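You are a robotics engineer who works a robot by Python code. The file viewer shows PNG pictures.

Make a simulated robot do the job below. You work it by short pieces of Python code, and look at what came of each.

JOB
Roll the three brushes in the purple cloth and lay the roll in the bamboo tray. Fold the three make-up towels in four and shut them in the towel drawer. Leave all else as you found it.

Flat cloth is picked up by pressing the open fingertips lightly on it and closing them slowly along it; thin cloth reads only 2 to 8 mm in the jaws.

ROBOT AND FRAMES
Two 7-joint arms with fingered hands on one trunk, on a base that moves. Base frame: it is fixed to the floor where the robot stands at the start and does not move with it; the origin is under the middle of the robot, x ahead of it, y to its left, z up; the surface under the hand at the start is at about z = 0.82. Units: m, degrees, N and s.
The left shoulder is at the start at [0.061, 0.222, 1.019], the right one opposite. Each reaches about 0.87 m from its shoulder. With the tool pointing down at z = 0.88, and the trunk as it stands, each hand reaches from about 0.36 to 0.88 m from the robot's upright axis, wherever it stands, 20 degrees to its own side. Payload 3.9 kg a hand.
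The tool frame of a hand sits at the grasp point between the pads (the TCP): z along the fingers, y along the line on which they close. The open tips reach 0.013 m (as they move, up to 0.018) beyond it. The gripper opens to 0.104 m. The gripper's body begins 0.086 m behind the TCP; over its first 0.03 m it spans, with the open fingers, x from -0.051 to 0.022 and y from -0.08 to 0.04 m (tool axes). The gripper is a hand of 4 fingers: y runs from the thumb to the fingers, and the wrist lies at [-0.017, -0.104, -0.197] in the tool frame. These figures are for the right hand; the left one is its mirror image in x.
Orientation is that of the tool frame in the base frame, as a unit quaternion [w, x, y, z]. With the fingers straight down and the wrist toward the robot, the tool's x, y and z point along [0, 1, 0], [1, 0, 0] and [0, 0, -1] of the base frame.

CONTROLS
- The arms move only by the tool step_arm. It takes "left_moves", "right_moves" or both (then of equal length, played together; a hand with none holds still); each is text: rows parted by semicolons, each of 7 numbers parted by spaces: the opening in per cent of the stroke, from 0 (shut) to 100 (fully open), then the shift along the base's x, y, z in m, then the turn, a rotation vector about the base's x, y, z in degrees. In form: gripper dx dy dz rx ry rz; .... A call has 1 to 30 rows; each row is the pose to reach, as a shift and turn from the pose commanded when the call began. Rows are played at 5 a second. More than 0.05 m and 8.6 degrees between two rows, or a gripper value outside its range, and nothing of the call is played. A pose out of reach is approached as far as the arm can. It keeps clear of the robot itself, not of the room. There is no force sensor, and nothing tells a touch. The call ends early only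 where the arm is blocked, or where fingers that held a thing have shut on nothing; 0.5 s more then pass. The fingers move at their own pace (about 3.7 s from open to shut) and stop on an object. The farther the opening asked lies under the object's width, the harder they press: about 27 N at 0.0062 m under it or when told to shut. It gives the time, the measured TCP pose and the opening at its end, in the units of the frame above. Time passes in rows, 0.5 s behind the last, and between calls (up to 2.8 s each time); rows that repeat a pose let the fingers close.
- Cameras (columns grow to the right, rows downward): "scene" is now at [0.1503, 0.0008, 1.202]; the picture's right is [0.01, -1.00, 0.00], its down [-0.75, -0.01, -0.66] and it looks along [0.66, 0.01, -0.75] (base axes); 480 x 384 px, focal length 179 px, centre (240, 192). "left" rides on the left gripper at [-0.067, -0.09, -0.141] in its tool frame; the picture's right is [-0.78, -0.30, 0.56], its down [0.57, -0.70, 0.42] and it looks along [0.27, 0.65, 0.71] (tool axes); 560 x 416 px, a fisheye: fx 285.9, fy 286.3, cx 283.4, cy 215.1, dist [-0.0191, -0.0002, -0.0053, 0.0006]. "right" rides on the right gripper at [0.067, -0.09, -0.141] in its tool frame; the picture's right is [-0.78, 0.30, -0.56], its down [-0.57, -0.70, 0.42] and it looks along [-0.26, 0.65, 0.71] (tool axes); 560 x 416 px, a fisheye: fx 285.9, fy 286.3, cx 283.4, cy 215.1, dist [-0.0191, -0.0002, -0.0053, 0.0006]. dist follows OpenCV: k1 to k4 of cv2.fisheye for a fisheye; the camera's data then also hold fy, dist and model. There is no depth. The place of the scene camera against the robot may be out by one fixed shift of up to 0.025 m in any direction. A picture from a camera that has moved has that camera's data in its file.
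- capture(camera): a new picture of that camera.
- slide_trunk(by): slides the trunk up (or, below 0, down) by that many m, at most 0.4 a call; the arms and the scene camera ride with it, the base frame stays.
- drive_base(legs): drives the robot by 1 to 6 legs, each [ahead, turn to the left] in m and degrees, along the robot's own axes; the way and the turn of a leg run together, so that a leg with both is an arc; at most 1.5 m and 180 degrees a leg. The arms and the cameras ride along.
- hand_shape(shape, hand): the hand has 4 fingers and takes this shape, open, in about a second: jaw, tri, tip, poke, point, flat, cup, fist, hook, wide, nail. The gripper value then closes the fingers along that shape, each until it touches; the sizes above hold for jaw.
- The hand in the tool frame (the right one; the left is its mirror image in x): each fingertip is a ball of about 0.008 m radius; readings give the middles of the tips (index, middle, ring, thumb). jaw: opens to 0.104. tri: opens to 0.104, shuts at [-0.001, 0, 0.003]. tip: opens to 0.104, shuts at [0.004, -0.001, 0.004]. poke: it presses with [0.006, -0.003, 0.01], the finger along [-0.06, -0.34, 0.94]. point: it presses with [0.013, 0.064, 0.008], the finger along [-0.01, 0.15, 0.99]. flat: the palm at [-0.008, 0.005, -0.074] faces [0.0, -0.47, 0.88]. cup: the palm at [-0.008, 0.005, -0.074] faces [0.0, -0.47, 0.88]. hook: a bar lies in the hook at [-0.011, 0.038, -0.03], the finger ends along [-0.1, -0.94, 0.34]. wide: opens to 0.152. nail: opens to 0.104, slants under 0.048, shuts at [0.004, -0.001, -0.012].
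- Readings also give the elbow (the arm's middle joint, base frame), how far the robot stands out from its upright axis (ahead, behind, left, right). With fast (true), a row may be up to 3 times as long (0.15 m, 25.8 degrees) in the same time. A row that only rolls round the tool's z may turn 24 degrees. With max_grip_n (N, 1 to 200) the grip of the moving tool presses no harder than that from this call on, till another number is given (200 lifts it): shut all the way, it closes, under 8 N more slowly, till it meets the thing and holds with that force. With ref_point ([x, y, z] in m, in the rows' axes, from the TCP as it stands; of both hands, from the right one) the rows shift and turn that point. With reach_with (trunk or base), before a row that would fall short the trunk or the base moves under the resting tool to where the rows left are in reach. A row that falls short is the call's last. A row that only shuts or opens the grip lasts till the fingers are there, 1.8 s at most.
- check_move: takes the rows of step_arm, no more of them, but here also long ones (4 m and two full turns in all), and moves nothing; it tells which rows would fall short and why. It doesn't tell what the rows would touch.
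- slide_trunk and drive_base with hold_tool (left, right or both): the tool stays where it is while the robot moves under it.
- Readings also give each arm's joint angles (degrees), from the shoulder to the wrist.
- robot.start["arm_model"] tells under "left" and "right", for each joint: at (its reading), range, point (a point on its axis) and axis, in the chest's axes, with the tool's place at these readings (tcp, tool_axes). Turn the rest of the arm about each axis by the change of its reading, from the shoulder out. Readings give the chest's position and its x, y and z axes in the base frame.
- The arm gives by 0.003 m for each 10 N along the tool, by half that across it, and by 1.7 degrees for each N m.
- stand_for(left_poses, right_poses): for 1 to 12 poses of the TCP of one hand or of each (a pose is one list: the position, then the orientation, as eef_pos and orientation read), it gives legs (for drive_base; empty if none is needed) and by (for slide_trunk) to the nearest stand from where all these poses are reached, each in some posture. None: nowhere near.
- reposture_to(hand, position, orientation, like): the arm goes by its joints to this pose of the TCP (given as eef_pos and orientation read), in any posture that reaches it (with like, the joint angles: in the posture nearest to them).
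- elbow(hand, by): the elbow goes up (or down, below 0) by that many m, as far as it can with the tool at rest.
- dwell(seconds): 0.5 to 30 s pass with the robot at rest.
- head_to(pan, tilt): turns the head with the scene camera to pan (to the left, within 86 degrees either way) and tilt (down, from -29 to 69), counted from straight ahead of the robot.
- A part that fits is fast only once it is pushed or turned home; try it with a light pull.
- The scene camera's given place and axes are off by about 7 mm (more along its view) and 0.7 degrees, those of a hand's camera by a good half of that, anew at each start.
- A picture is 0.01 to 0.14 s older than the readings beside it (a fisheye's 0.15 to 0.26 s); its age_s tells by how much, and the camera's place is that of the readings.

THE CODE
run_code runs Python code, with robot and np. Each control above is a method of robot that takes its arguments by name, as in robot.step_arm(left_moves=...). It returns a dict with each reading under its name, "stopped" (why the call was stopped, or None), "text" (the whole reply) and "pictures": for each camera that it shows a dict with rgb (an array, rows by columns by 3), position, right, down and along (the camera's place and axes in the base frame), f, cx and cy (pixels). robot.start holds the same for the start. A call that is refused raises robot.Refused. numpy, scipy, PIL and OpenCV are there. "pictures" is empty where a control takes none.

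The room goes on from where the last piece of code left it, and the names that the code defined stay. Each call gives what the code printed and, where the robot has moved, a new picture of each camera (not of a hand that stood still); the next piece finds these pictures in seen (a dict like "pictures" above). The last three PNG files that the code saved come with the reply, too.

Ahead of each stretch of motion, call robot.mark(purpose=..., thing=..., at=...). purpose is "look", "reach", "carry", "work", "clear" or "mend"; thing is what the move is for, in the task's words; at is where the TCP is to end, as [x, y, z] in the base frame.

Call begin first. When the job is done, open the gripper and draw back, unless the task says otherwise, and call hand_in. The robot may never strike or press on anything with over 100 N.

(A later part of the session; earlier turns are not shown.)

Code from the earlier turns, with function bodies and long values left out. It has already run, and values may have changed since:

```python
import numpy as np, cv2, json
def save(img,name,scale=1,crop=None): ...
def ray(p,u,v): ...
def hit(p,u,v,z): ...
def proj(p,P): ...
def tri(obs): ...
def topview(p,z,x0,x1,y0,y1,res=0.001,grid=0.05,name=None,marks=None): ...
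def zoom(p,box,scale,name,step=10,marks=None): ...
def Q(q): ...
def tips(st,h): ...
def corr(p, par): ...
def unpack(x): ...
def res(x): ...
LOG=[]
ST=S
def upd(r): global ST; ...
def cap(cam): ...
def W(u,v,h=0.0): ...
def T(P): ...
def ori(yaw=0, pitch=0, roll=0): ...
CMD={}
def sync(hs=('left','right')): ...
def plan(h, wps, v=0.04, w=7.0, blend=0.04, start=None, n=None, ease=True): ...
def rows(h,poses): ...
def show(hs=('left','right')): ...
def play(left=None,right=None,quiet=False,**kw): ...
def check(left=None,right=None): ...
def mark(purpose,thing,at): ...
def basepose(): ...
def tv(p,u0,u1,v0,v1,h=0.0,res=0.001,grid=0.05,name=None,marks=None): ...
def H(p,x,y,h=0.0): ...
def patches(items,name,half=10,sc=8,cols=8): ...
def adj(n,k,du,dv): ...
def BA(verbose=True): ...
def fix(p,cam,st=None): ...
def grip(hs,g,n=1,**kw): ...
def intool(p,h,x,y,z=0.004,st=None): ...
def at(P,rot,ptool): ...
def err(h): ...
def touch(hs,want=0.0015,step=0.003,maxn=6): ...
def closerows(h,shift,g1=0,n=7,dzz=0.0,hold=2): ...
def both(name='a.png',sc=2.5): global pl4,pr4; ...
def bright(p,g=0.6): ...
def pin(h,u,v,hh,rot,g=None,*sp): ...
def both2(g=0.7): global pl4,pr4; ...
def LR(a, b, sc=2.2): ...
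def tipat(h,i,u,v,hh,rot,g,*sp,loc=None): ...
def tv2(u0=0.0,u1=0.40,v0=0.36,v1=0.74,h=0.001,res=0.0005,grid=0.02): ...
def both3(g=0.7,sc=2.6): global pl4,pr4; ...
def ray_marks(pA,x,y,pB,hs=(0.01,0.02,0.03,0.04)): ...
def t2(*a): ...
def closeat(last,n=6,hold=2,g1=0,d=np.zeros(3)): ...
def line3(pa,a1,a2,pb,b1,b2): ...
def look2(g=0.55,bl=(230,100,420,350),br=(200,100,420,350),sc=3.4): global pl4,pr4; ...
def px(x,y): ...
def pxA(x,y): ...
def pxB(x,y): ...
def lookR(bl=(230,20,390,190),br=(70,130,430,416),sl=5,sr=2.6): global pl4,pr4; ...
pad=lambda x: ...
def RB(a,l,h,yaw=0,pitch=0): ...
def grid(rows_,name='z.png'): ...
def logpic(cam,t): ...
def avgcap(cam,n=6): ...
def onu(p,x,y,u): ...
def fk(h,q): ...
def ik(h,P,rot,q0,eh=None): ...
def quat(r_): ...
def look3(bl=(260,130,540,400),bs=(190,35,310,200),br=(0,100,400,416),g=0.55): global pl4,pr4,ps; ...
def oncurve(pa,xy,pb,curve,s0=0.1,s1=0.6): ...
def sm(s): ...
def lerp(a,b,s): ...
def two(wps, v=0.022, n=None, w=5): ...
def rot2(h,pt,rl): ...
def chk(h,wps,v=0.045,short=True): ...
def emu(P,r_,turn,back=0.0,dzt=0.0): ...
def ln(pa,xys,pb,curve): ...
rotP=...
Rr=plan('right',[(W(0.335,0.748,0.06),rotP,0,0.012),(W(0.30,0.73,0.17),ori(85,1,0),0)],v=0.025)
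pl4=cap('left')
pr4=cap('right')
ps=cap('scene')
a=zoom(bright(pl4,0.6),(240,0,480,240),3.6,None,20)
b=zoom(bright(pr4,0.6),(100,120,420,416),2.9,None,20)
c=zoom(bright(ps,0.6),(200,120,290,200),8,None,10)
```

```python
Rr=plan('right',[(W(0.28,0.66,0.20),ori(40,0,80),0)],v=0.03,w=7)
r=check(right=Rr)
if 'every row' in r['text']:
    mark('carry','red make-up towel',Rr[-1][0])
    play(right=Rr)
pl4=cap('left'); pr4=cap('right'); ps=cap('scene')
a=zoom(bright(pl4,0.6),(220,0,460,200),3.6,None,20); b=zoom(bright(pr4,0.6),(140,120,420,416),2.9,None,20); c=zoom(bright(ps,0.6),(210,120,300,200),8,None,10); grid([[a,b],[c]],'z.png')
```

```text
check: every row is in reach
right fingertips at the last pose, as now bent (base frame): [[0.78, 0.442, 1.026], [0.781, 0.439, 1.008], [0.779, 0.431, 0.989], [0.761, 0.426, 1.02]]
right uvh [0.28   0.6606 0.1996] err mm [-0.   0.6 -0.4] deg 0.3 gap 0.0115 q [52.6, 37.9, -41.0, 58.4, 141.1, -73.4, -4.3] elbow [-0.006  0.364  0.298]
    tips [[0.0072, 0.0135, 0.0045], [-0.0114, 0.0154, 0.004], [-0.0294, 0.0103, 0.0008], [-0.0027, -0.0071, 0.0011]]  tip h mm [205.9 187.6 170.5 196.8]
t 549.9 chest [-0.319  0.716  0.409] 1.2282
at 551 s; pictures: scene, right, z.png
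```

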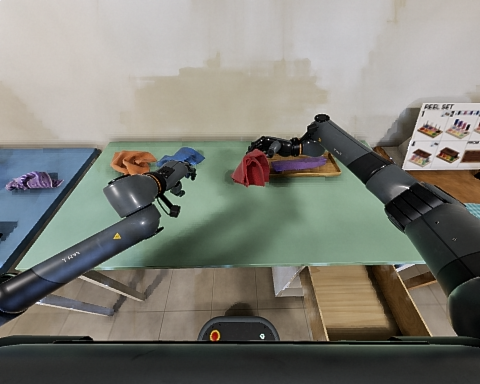

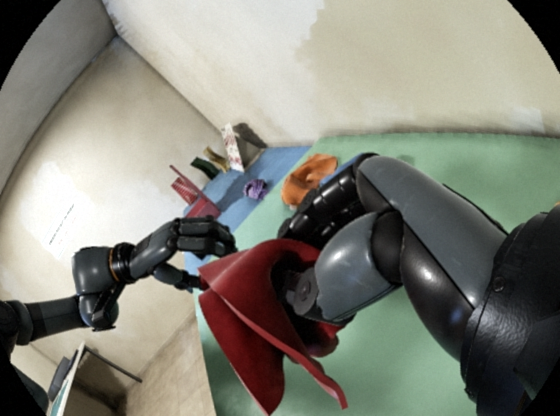

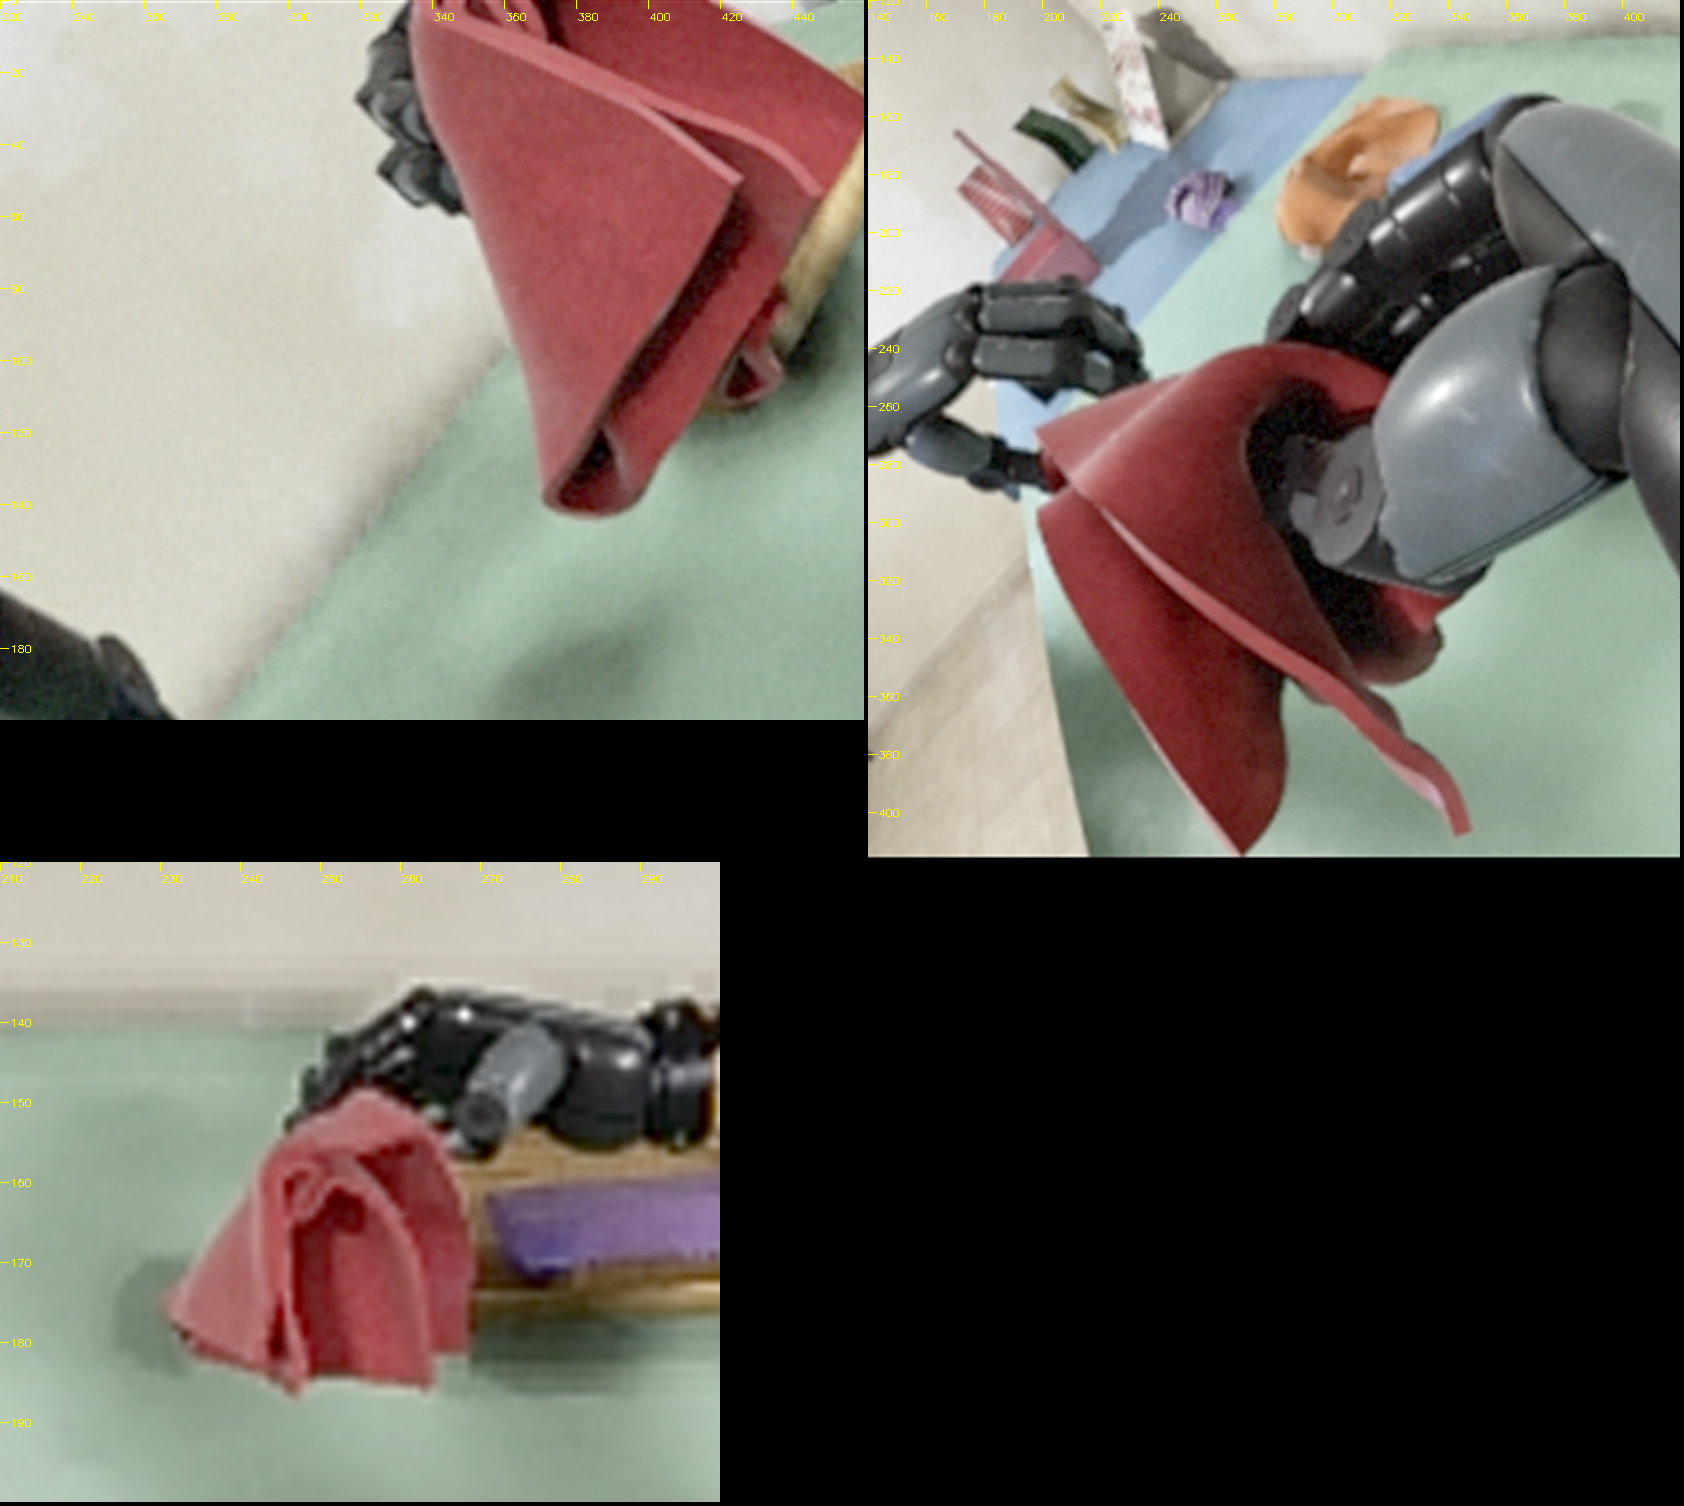

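```python
Rr=plan('right',[(W(0.28,0.70,0.17),ori(80,0,0),0)],v=0.03,w=7)
r=check(right=Rr)
if 'every row' in r['text']:
    mark('mend','red make-up towel',Rr[-1][0])
    play(right=Rr)
pl4=cap('left'); pr4=cap('right'); ps=cap('scene')
a=zoom(bright(pl4,0.6),(260,0,500,220),3.6,None,20); b=zoom(bright(pr4,0.6),(100,120,420,416),2.7,None,20); c=zoom(bright(ps,0.6),(210,135,290,205),9,None,10); grid([[a,b],[c]],'z.png')
```

```text
check: every row is in reach
right fingertips at the last pose, as now bent (base frame): [[0.772, 0.485, 0.985], [0.791, 0.48, 0.985], [0.807, 0.469, 0.988], [0.775, 0.462, 0.988]]
right uvh [0.2799 0.7003 0.1701] err mm [-0.1  0.3  0.1] deg 0.3 gap 0.0084 q [67.3, 44.5, -60.6, 91.8, 94.9, -59.8, -27.1] elbow [0.016 0.357 0.368]
    tips [[0.0085, 0.0117, 0.0043], [-0.0103, 0.0146, 0.0037], [-0.0304, 0.0078, 0.0015], [0.0005, -0.0088, 0.0021]]  tip h mm [165.8 166.4 168.6 168. ]
t 554.7 chest [-0.32   0.716  0.41 ] 1.229
at 556 s; pictures: scene, right, z.png
```

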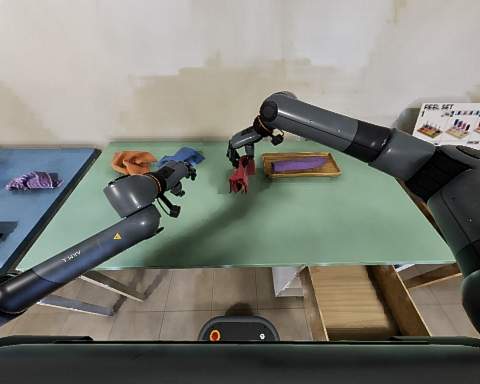

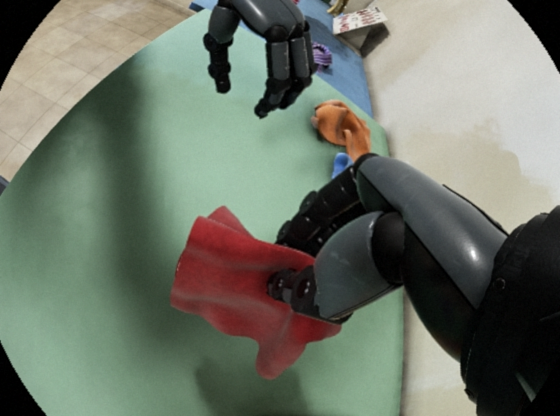

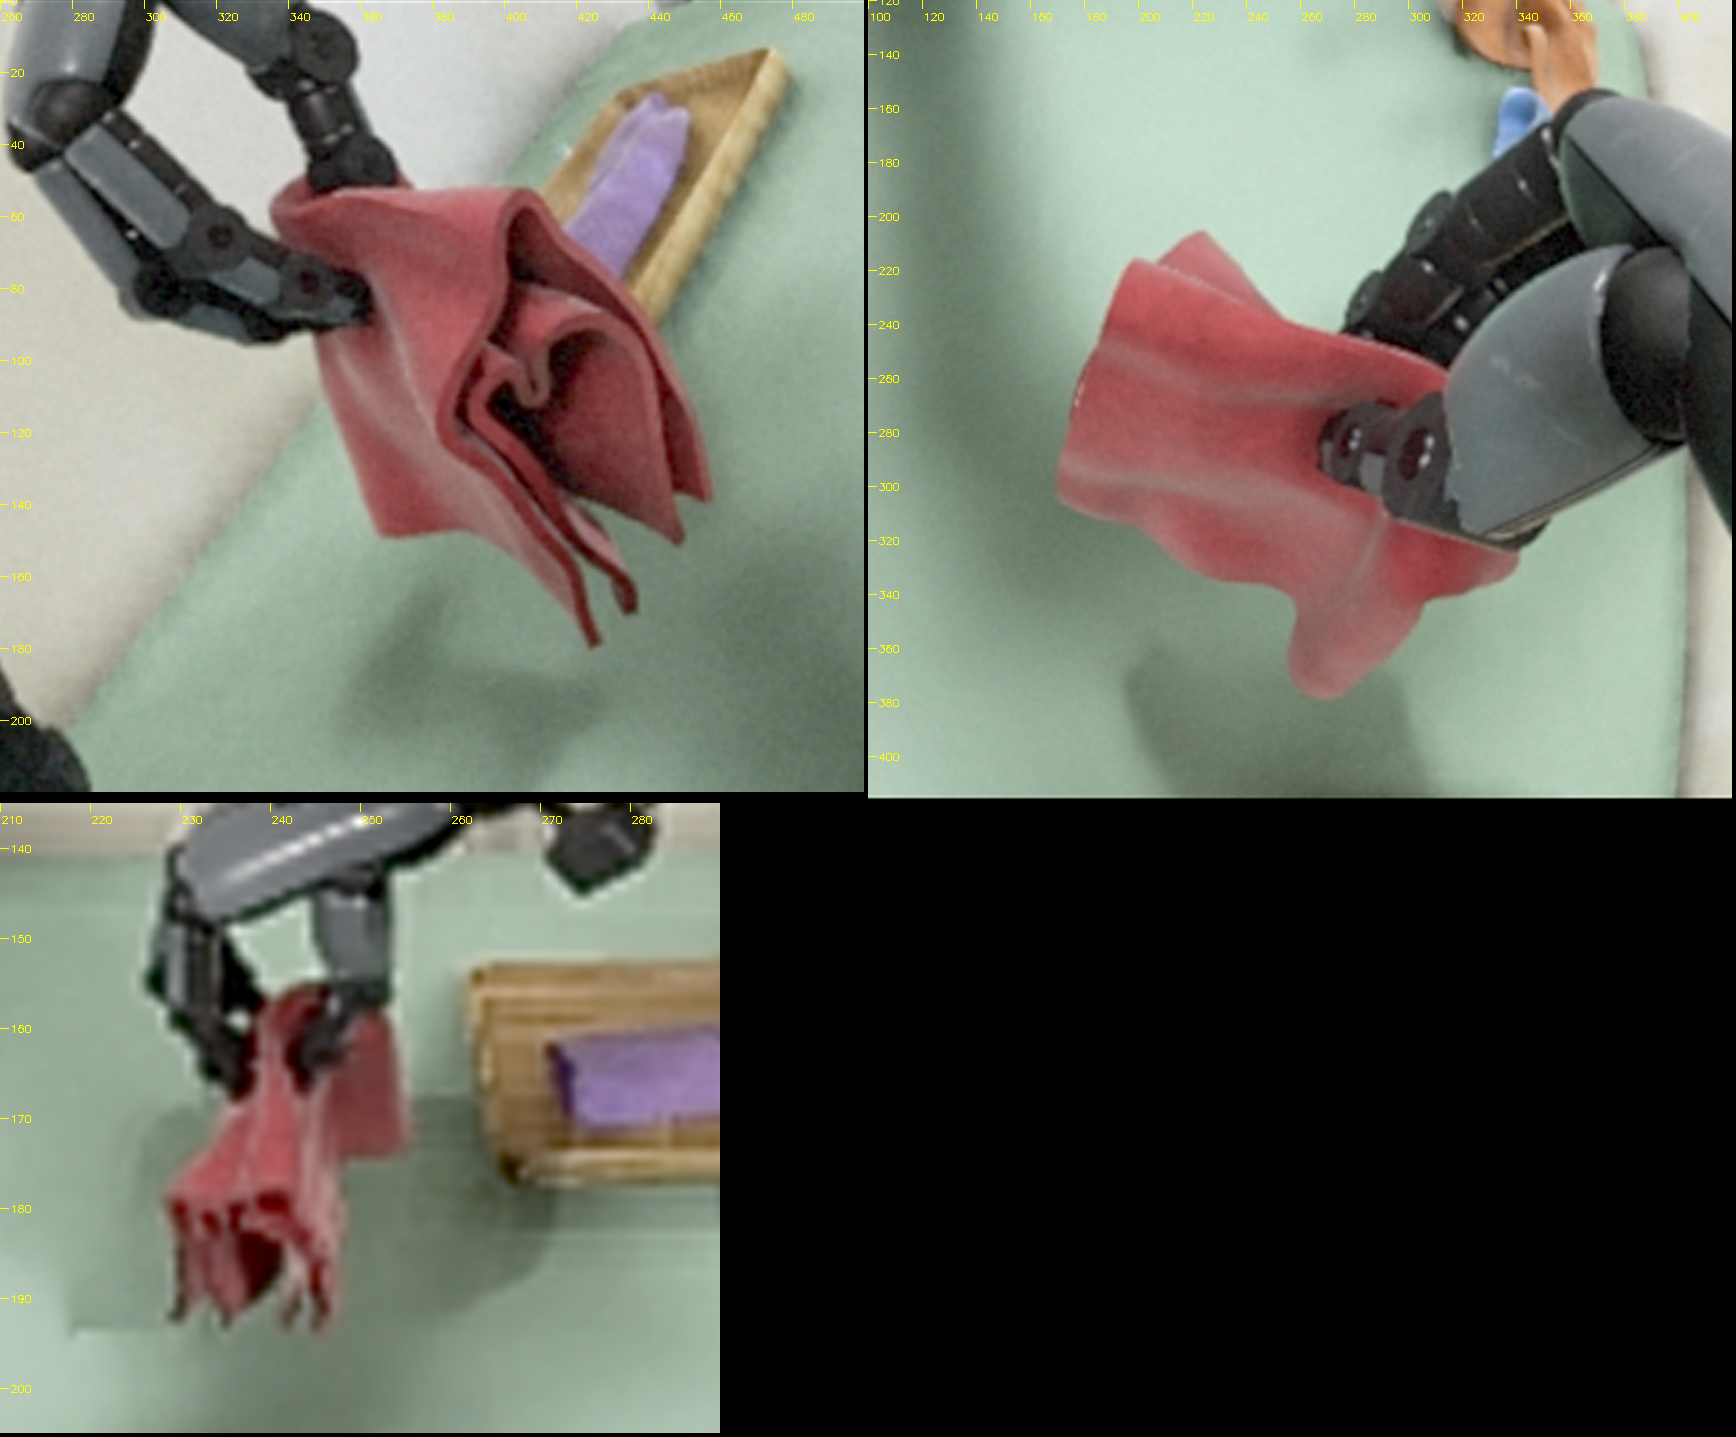

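```python
VD=0.187
def into(VD):
    return [(W(0.02,VD+0.09,0.16),ori(22,2,0),0),(W(-0.125,VD+0.005,0.12),ori(4,2,0),0),(W(-0.155,VD,-0.02),ori(0,2,0),0),(W(-0.165,VD,-0.14),ori(0,2,0),0,0.025)]
lay=[(W(-0.11,VD,-0.185),ori(0,0,0),0),(W(-0.055,VD,-0.24),ori(0,-8,0),0)]
c0=np.array([*ST['robot x, y, heading'][:2],0.0])
res=chk('right',[(*emu(w[0],w[1],-29),0) for w in into(VD)+lay]); print(res)
if 'every row' in res[1]:
    mark('carry','red make-up towel',W(-0.055,VD,-0.24))
    r=upd(robot.drive_base(legs=[[0,-29.3]])); sync(); print(r['stopped'],basepose(),ST['right_finger_gap'])
    Rr=plan('right',into(VD),v=0.035)
    r=check(right=Rr)
    if 'every row' in r['text']:
        play(right=Rr)
pr4=cap('right'); ps=cap('scene')
b=zoom(bright(pr4,0.55),(60,120,420,416),2.9,None,20); c=zoom(bright(ps,0.6),(250,190,400,320),6.5,None,10); grid([[b,c]],'z.png')
```

```text
(20, 'every row is in reach')
None (np.float64(-0.3186661156868051), np.float64(0.7163585392197707), np.float64(-30.59888390469845)) 0.0073
check: every row is in reach
right fingertips at the last pose, as now bent (base frame): [[0.263, 0.042, 0.676], [0.263, 0.023, 0.676], [0.255, 0.005, 0.678], [0.242, 0.036, 0.677]]
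right uvh [-0.1649  0.1869 -0.1405] err mm [ 0.1 -0.1 -0.5] deg 0.2 gap 0.0069 q [-1.2, 74.2, -56.7, 94.5, 18.9, 1.7, 36.7] elbow [-0.5    0.248  0.309]
    tips [[0.0079, 0.0093, 0.0027], [-0.0103, 0.0146, 0.0037], [-0.0303, 0.0087, 0.0009], [-0.0039, -0.0084, 0.0013]]  tip h mm [-142.9 -143.7 -141.1 -142.1]
t 563.2 chest [-0.32   0.715  0.412] 1.2307
at 564 s; pictures: scene, right, left
```

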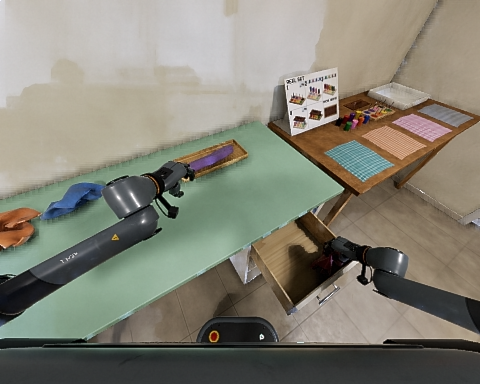

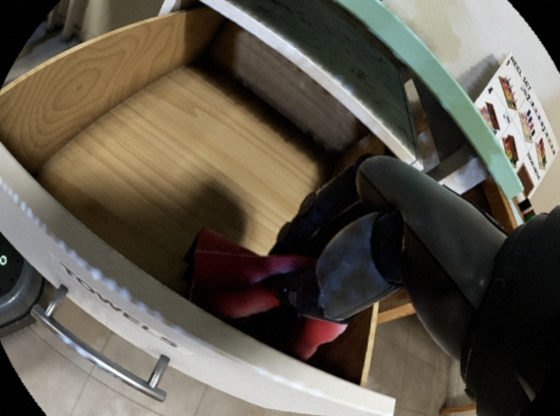

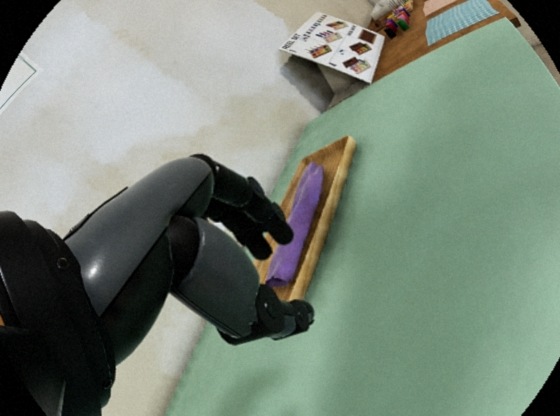

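```python
b=zoom(bright(pr4,0.45),(160,190,380,380),4.6,None,20); c=zoom(bright(ps,0.45),(295,230,355,290),14,None,10); grid([[b,c]],'z2.png')
```

```text
at 564 s; pictures: z2.png
```

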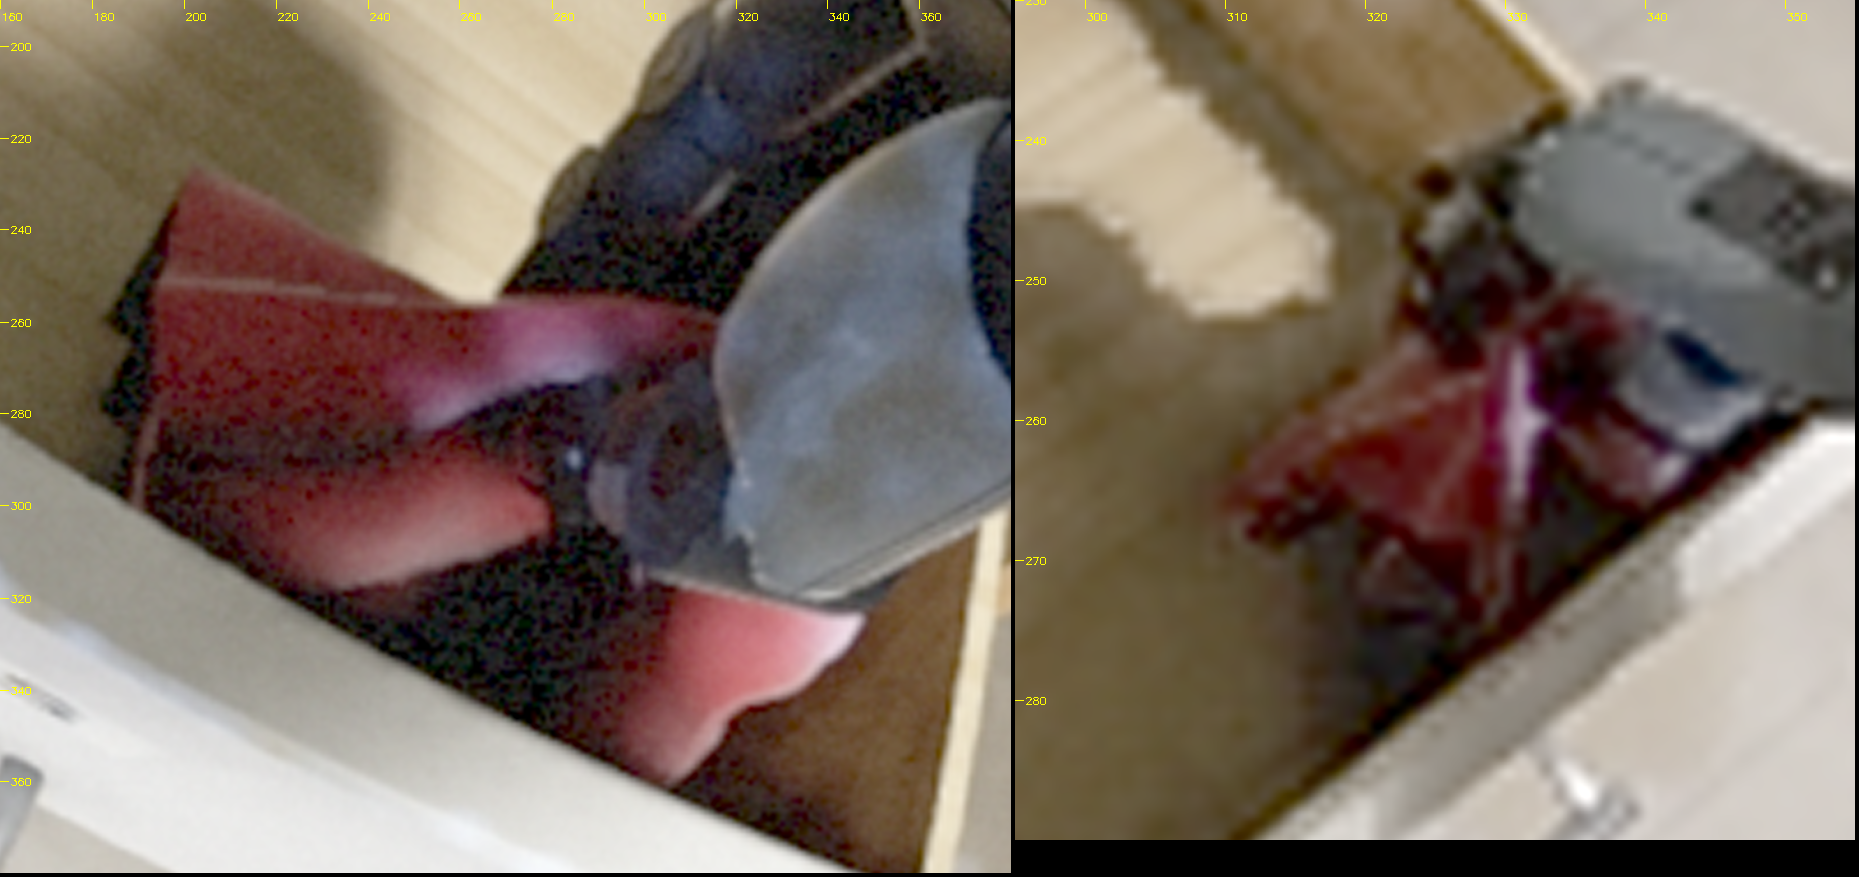

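```python
Rr=plan('right',[(W(-0.16,VD,-0.165),ori(0,1,0),0),(W(-0.10,VD,-0.186),ori(0,-2,0),0),(W(-0.068,VD,-0.212),ori(0,-6,0),0),(W(-0.048,VD,-0.238),ori(0,-10,0),0)],v=0.013)
r=check(right=Rr)
if 'every row' in r['text']:
    mark('carry','red make-up towel',Rr[-1][0])
    play(right=Rr)
pr4=cap('right'); ps=cap('scene')
b=zoom(bright(pr4,0.45),(20,150,400,416),3,None,20); c=zoom(bright(ps,0.5),(275,215,345,285),11,None,10); grid([[b,c]],'z.png')
```

```text
check: every row is in reach
right fingertips at the last pose, as now bent (base frame): [[0.377, 0.023, 0.576], [0.377, 0.004, 0.575], [0.37, -0.014, 0.579], [0.358, 0.014, 0.582]]
right uvh [-0.0479  0.1864 -0.237 ] err mm [ 0.1 -0.6  1. ] deg 0.4 gap 0.0067 q [40.4, 48.4, -102.8, 62.1, 42.3, -0.7, 40.6] elbow [-0.31   0.244  0.259]
    tips [[0.0079, 0.0093, 0.0027], [-0.0103, 0.0146, 0.0037], [-0.0303, 0.0087, 0.0009], [-0.0023, -0.0079, 0.0004]]  tip h mm [-241.2 -243.1 -239.3 -236.1]
t 567.0 chest [-0.32   0.716  0.412] 1.2307
at 567 s; pictures: scene, right, z.png
```

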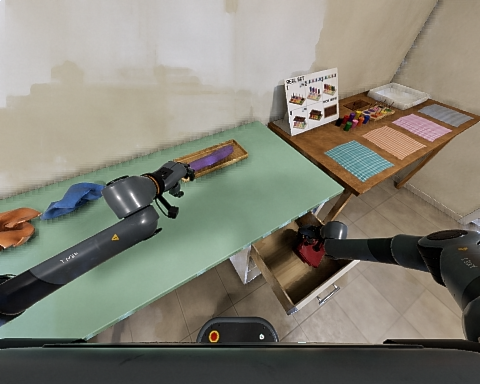

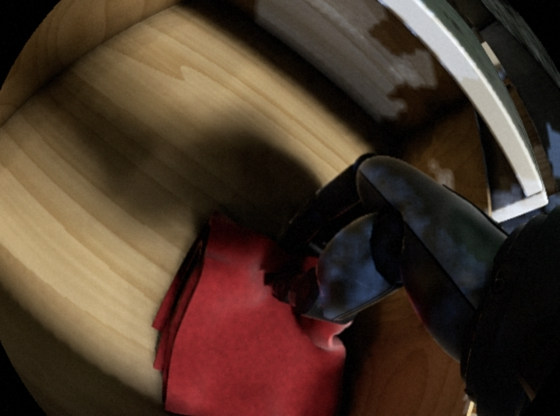

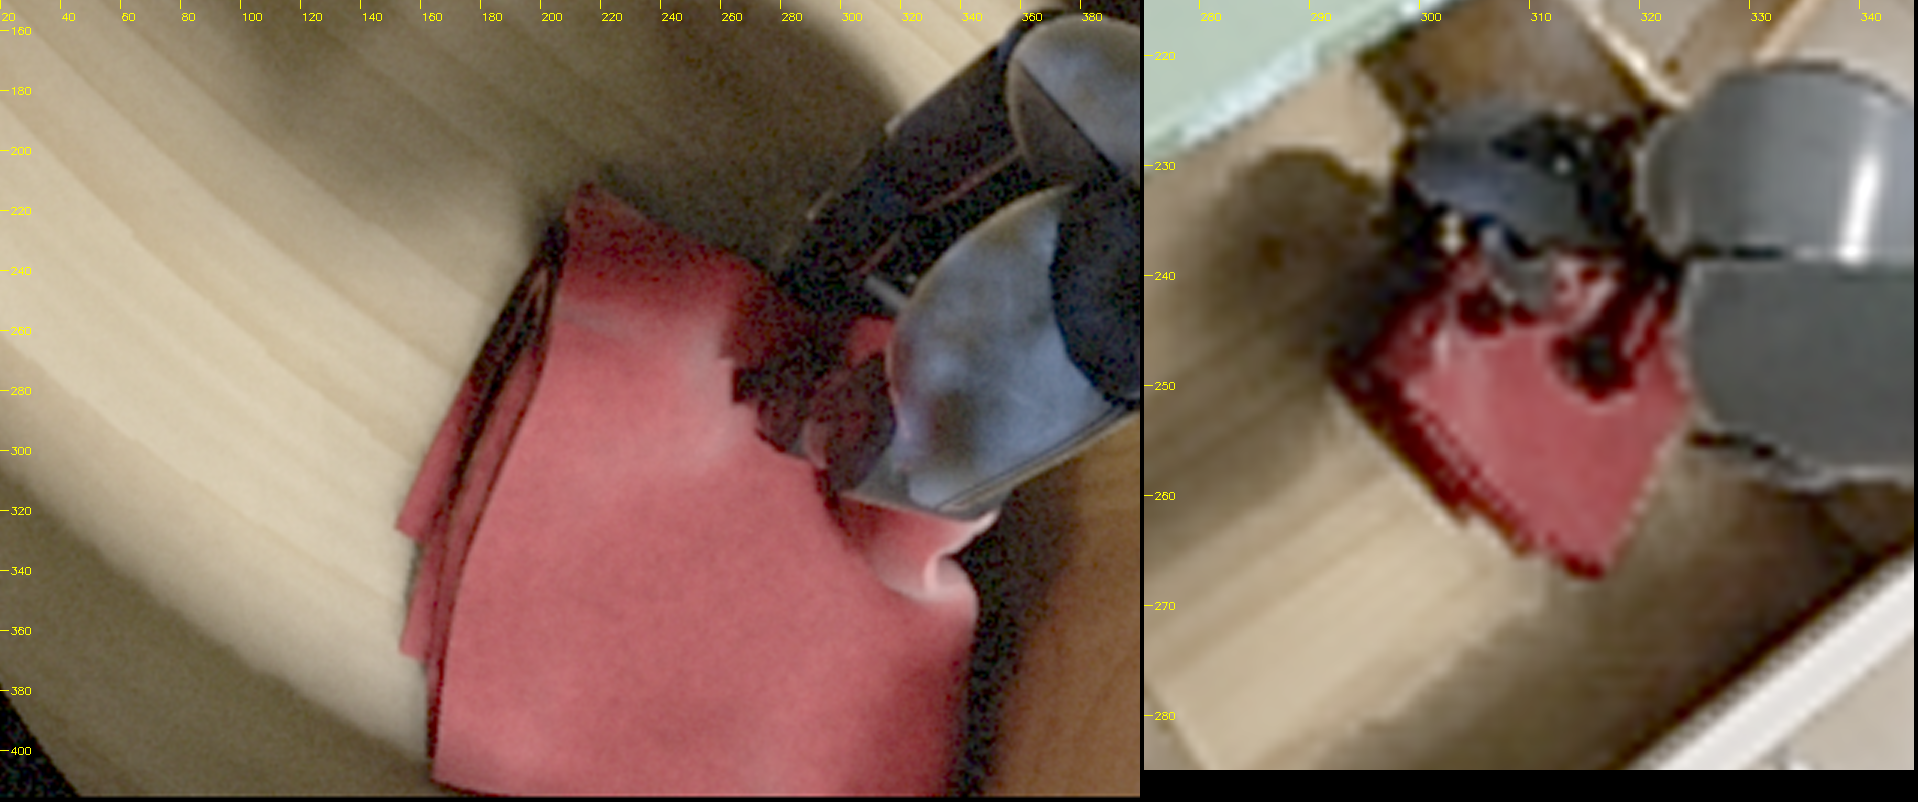

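```python
print([H(pr4,*xy,h).round(3) for xy,h in [((152,325),-0.264),((153,367),-0.26),((163,405),-0.255),((164,410),-0.25)]])
Rr=plan('right',[(W(-0.036,VD,-0.236),ori(0,-10,0),26,0.004)],n=4)
Rr+=plan('right',[(W(-0.034,VD,-0.195),ori(0,-4,0),30,0.012),(W(-0.085,VD,-0.13),ori(0,4,0),34,0.025),(W(-0.12,VD+0.01,-0.04),ori(0,8,0),40)],v=0.03,start=Rr[-1])
r=check(right=Rr)
if 'every row' in r['text']:
    mark('clear','red make-up towel',Rr[-1][0])
    play(right=Rr)
pr4=cap('right'); ps=cap('scene')
b=zoom(bright(pr4,0.45),(100,150,340,400),3.6,None,20); c=zoom(bright(ps,0.5),(275,215,345,285),12,None,10); grid([[b,c]],'z.png')
```

```text
[array([-0.116,  0.238, -0.264]), array([-0.139,  0.226, -0.26 ]), array([-0.158,  0.211, -0.255]), array([-0.159,  0.211, -0.25 ])]
check: every row is in reach
right fingertips at the last pose, as now bent (base frame): [[0.308, 0.045, 0.778], [0.309, 0.026, 0.777], [0.301, 0.008, 0.779], [0.289, 0.037, 0.777]]
right uvh [-0.1203  0.1971 -0.0399] err mm [-0.3  0.1  0.1] deg 0.3 gap 0.0399 q [-8.8, 82.9, -42.6, 110.1, 16.8, -2.2, 43.2] elbow [-0.52   0.244  0.354]
    tips [[0.0085, 0.0278, 0.0046], [-0.0108, 0.0284, 0.0043], [-0.0317, 0.029, -0.0003], [0.0005, -0.0293, 0.0033]]  tip h mm [-40.5 -40.  -35.3 -47.4]
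t 570.6 chest [-0.32   0.716  0.412] 1.2306
at 571 s; pictures: scene, right, z.png
```

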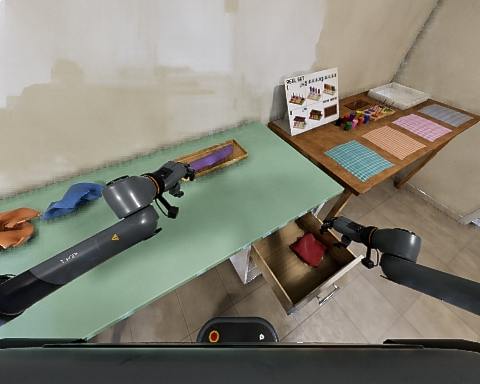

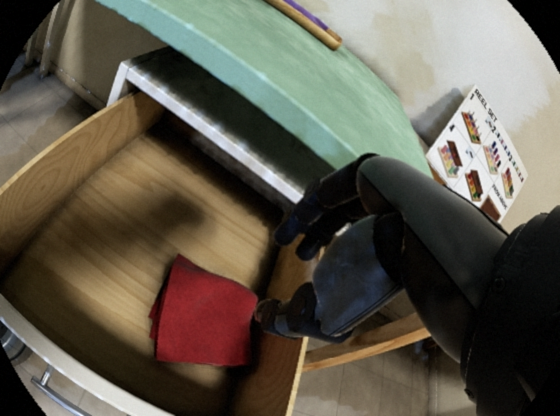

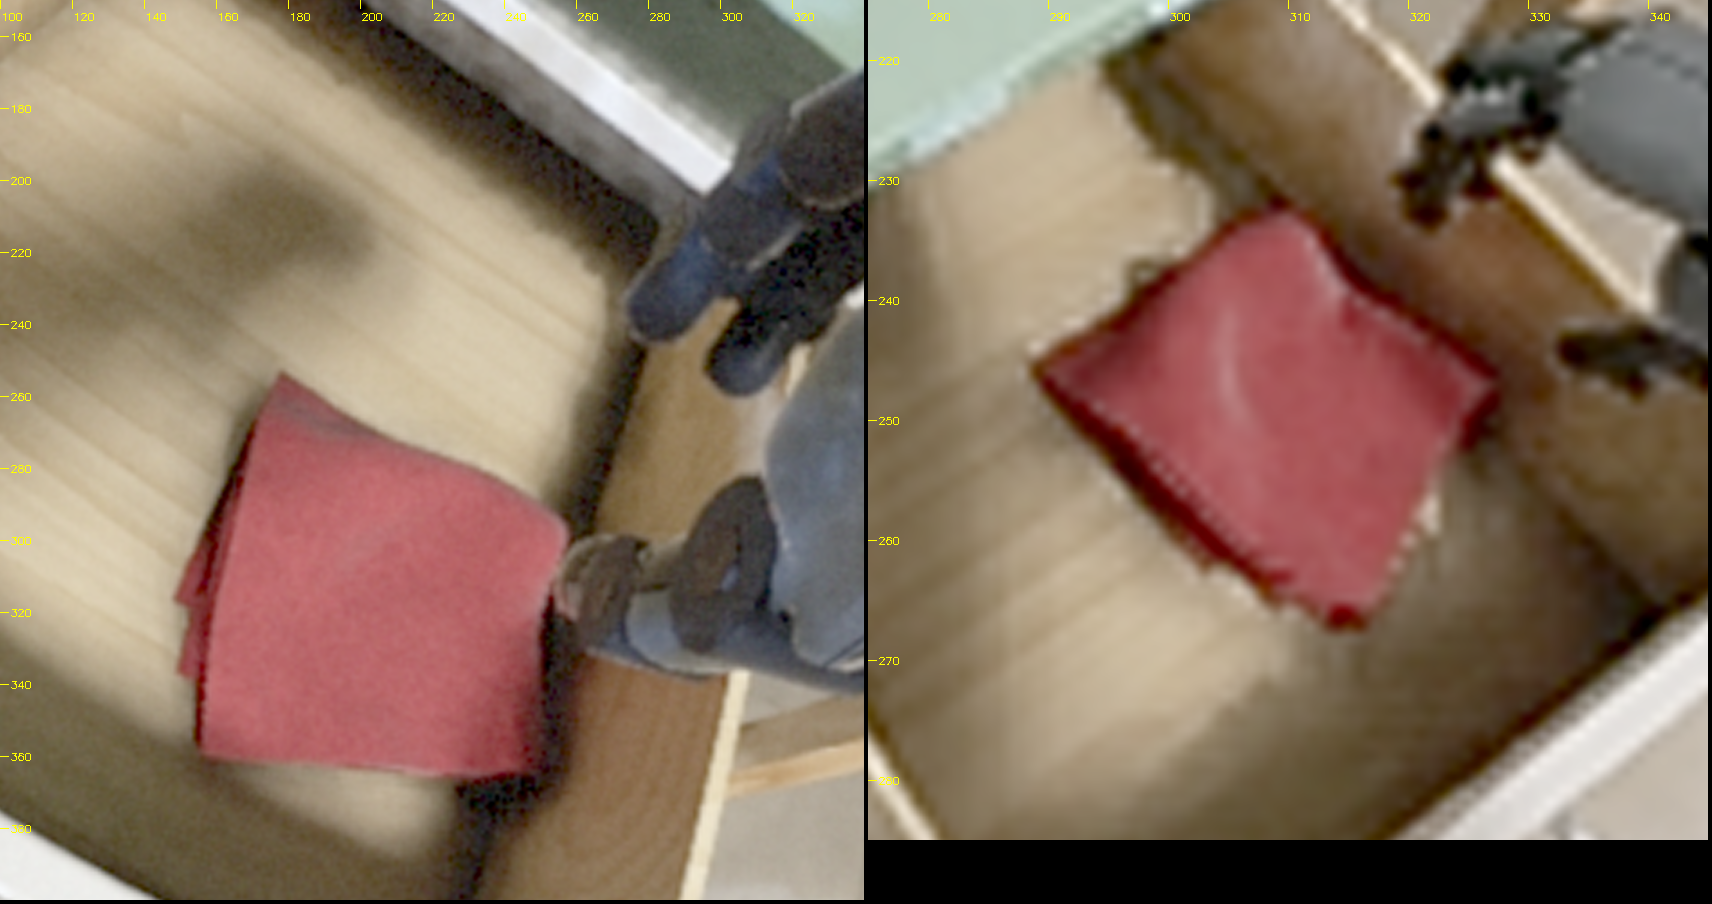

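```python
p=avgcap('right',4)
a=tv(bright(p,0.45),-0.2,0.04,0.07,0.30,h=-0.255,res=0.0003,grid=0.02); b=tv(bright(ps,0.5),-0.2,0.04,0.07,0.30,h=-0.255,res=0.0003,grid=0.02); grid([[a,b]],'t0.png')
print(T(p['position']))
for nm,x,y in [('far-left',(178,254),(288.5,246)),('top corner',(156,359),(315,267)),('near-right',(246,365),(327,247)),('far-right',(256,297),(309.5,232)),('c bottom',(149,317),(303,262)),('c second',(150,337),(309,265.5))]:
    print(nm,t2((p,*x),(ps,*y)))
```

```text
[-0.2294  0.2655  0.087 ]
far-left (array([-0.0178,  0.2523, -0.2653]), array([[-4.2,  1.3],
       [ 0.2, -1.3]]))
top corner (array([-0.1576,  0.207 , -0.2844]), array([[-1.2,  0.9],
       [-0.1, -0.5]]))
near-right (array([-0.122 ,  0.1124, -0.2356]), array([[-3.2,  0.6],
       [ 0.3, -0.8]]))
far-right (array([-0.024 ,  0.1301, -0.2336]), array([[-2.6,  0.2],
       [ 0.3, -0.6]]))
c bottom (array([-0.1123,  0.2397, -0.2832]), array([[-1.5,  0.9],
       [-0.1, -0.5]]))
c second (array([-0.1376,  0.2274, -0.2804]), array([[-2.1,  1.5],
       [-0.2, -0.8]]))
at 571 s; pictures: t0.png
```

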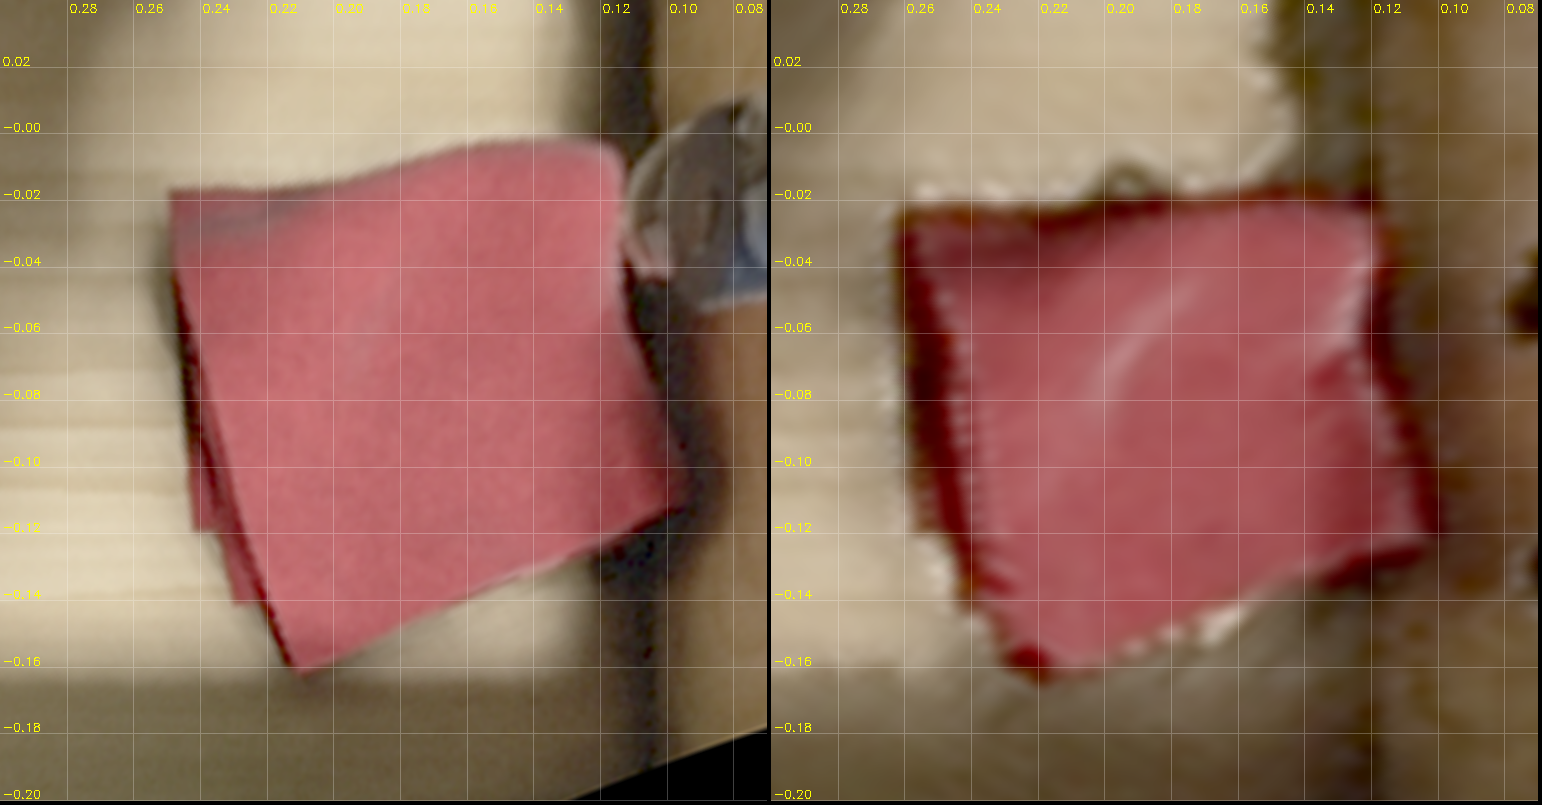

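```python
def views(P,rad,tmin=0,cams=('left','right'),maxn=8,size=440,g=0.55,tmax=1e9):
    out=[]; seenp=[]
    for k,(c,p,st) in enumerate(LOG):
        if c not in cams or not(tmin<=st['time_s']<=tmax): continue
        q=fix(p,c,st); o=np.array(q['position']); d=np.linalg.norm(P-o)
        if np.dot(P-o,q['along'])<0.4*d: continue
        x,y=proj(q,P); H_,W_=q['rgb'].shape[:2]
        if not(25<x<W_-25 and 25<y<H_-25): continue
        if any(np.linalg.norm(o-s)<0.04 for s in seenp): continue
        seenp.append(o); out.append((d,k,c,q,x,y,st['time_s']))
    out.sort(key=lambda z:z[0]); out=out[:maxn]; ims=[]
    for d,k,c,q,x,y,t in out:
        r_=int(rad/d*q['f']); im=zoom(bright(q,g),(int(x-r_),int(y-r_),int(x+r_),int(y+r_)),size/(2*r_),None,20); cv2.putText(im,f'{k} {c} t{t}',(60,size-10),0,0.6,(255,0,0),2); ims.append(im)
        print(k,c,t,round(d,3),T(q['position']).round(2))
    grid([ims[i:i+4] for i in range(0,len(ims),4)],'z.png')
def LP(k): c,p,st=LOG[k]; return fix(p,c,st)
views(W(0.50,0.96,0.03),0.15,tmin=405,maxn=16)
```

```text
201 left 418.6 0.353 [0.41 0.65 0.17]
241 left 491.1 0.36 [0.26 0.83 0.27]
194 left 413.9 0.38 [0.35 0.67 0.23]
276 right 534.1 0.403 [0.27 0.66 0.16]
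250 left 496.9 0.411 [0.12 0.82 0.09]
273 right 531.6 0.427 [0.27 0.65 0.21]
246 left 493.1 0.433 [0.25 0.83 0.36]
242 right 491.1 0.433 [0.25 0.68 0.25]
214 left 449.7 0.446 [0.21 1.07 0.35]
251 right 496.9 0.479 [0.12 0.68 0.09]
247 right 493.1 0.488 [0.24 0.69 0.34]
280 right 543.7 0.504 [0.22 0.64 0.31]
274 left 531.6 0.508 [0.05 0.85 0.23]
186 left 411.6 0.518 [0.04 0.88 0.26]
283 right 549.9 0.564 [0.29 0.51 0.29]
238 left 486.8 0.565 [0.17 0.83 0.47]
at 571 s; pictures: z.png
```

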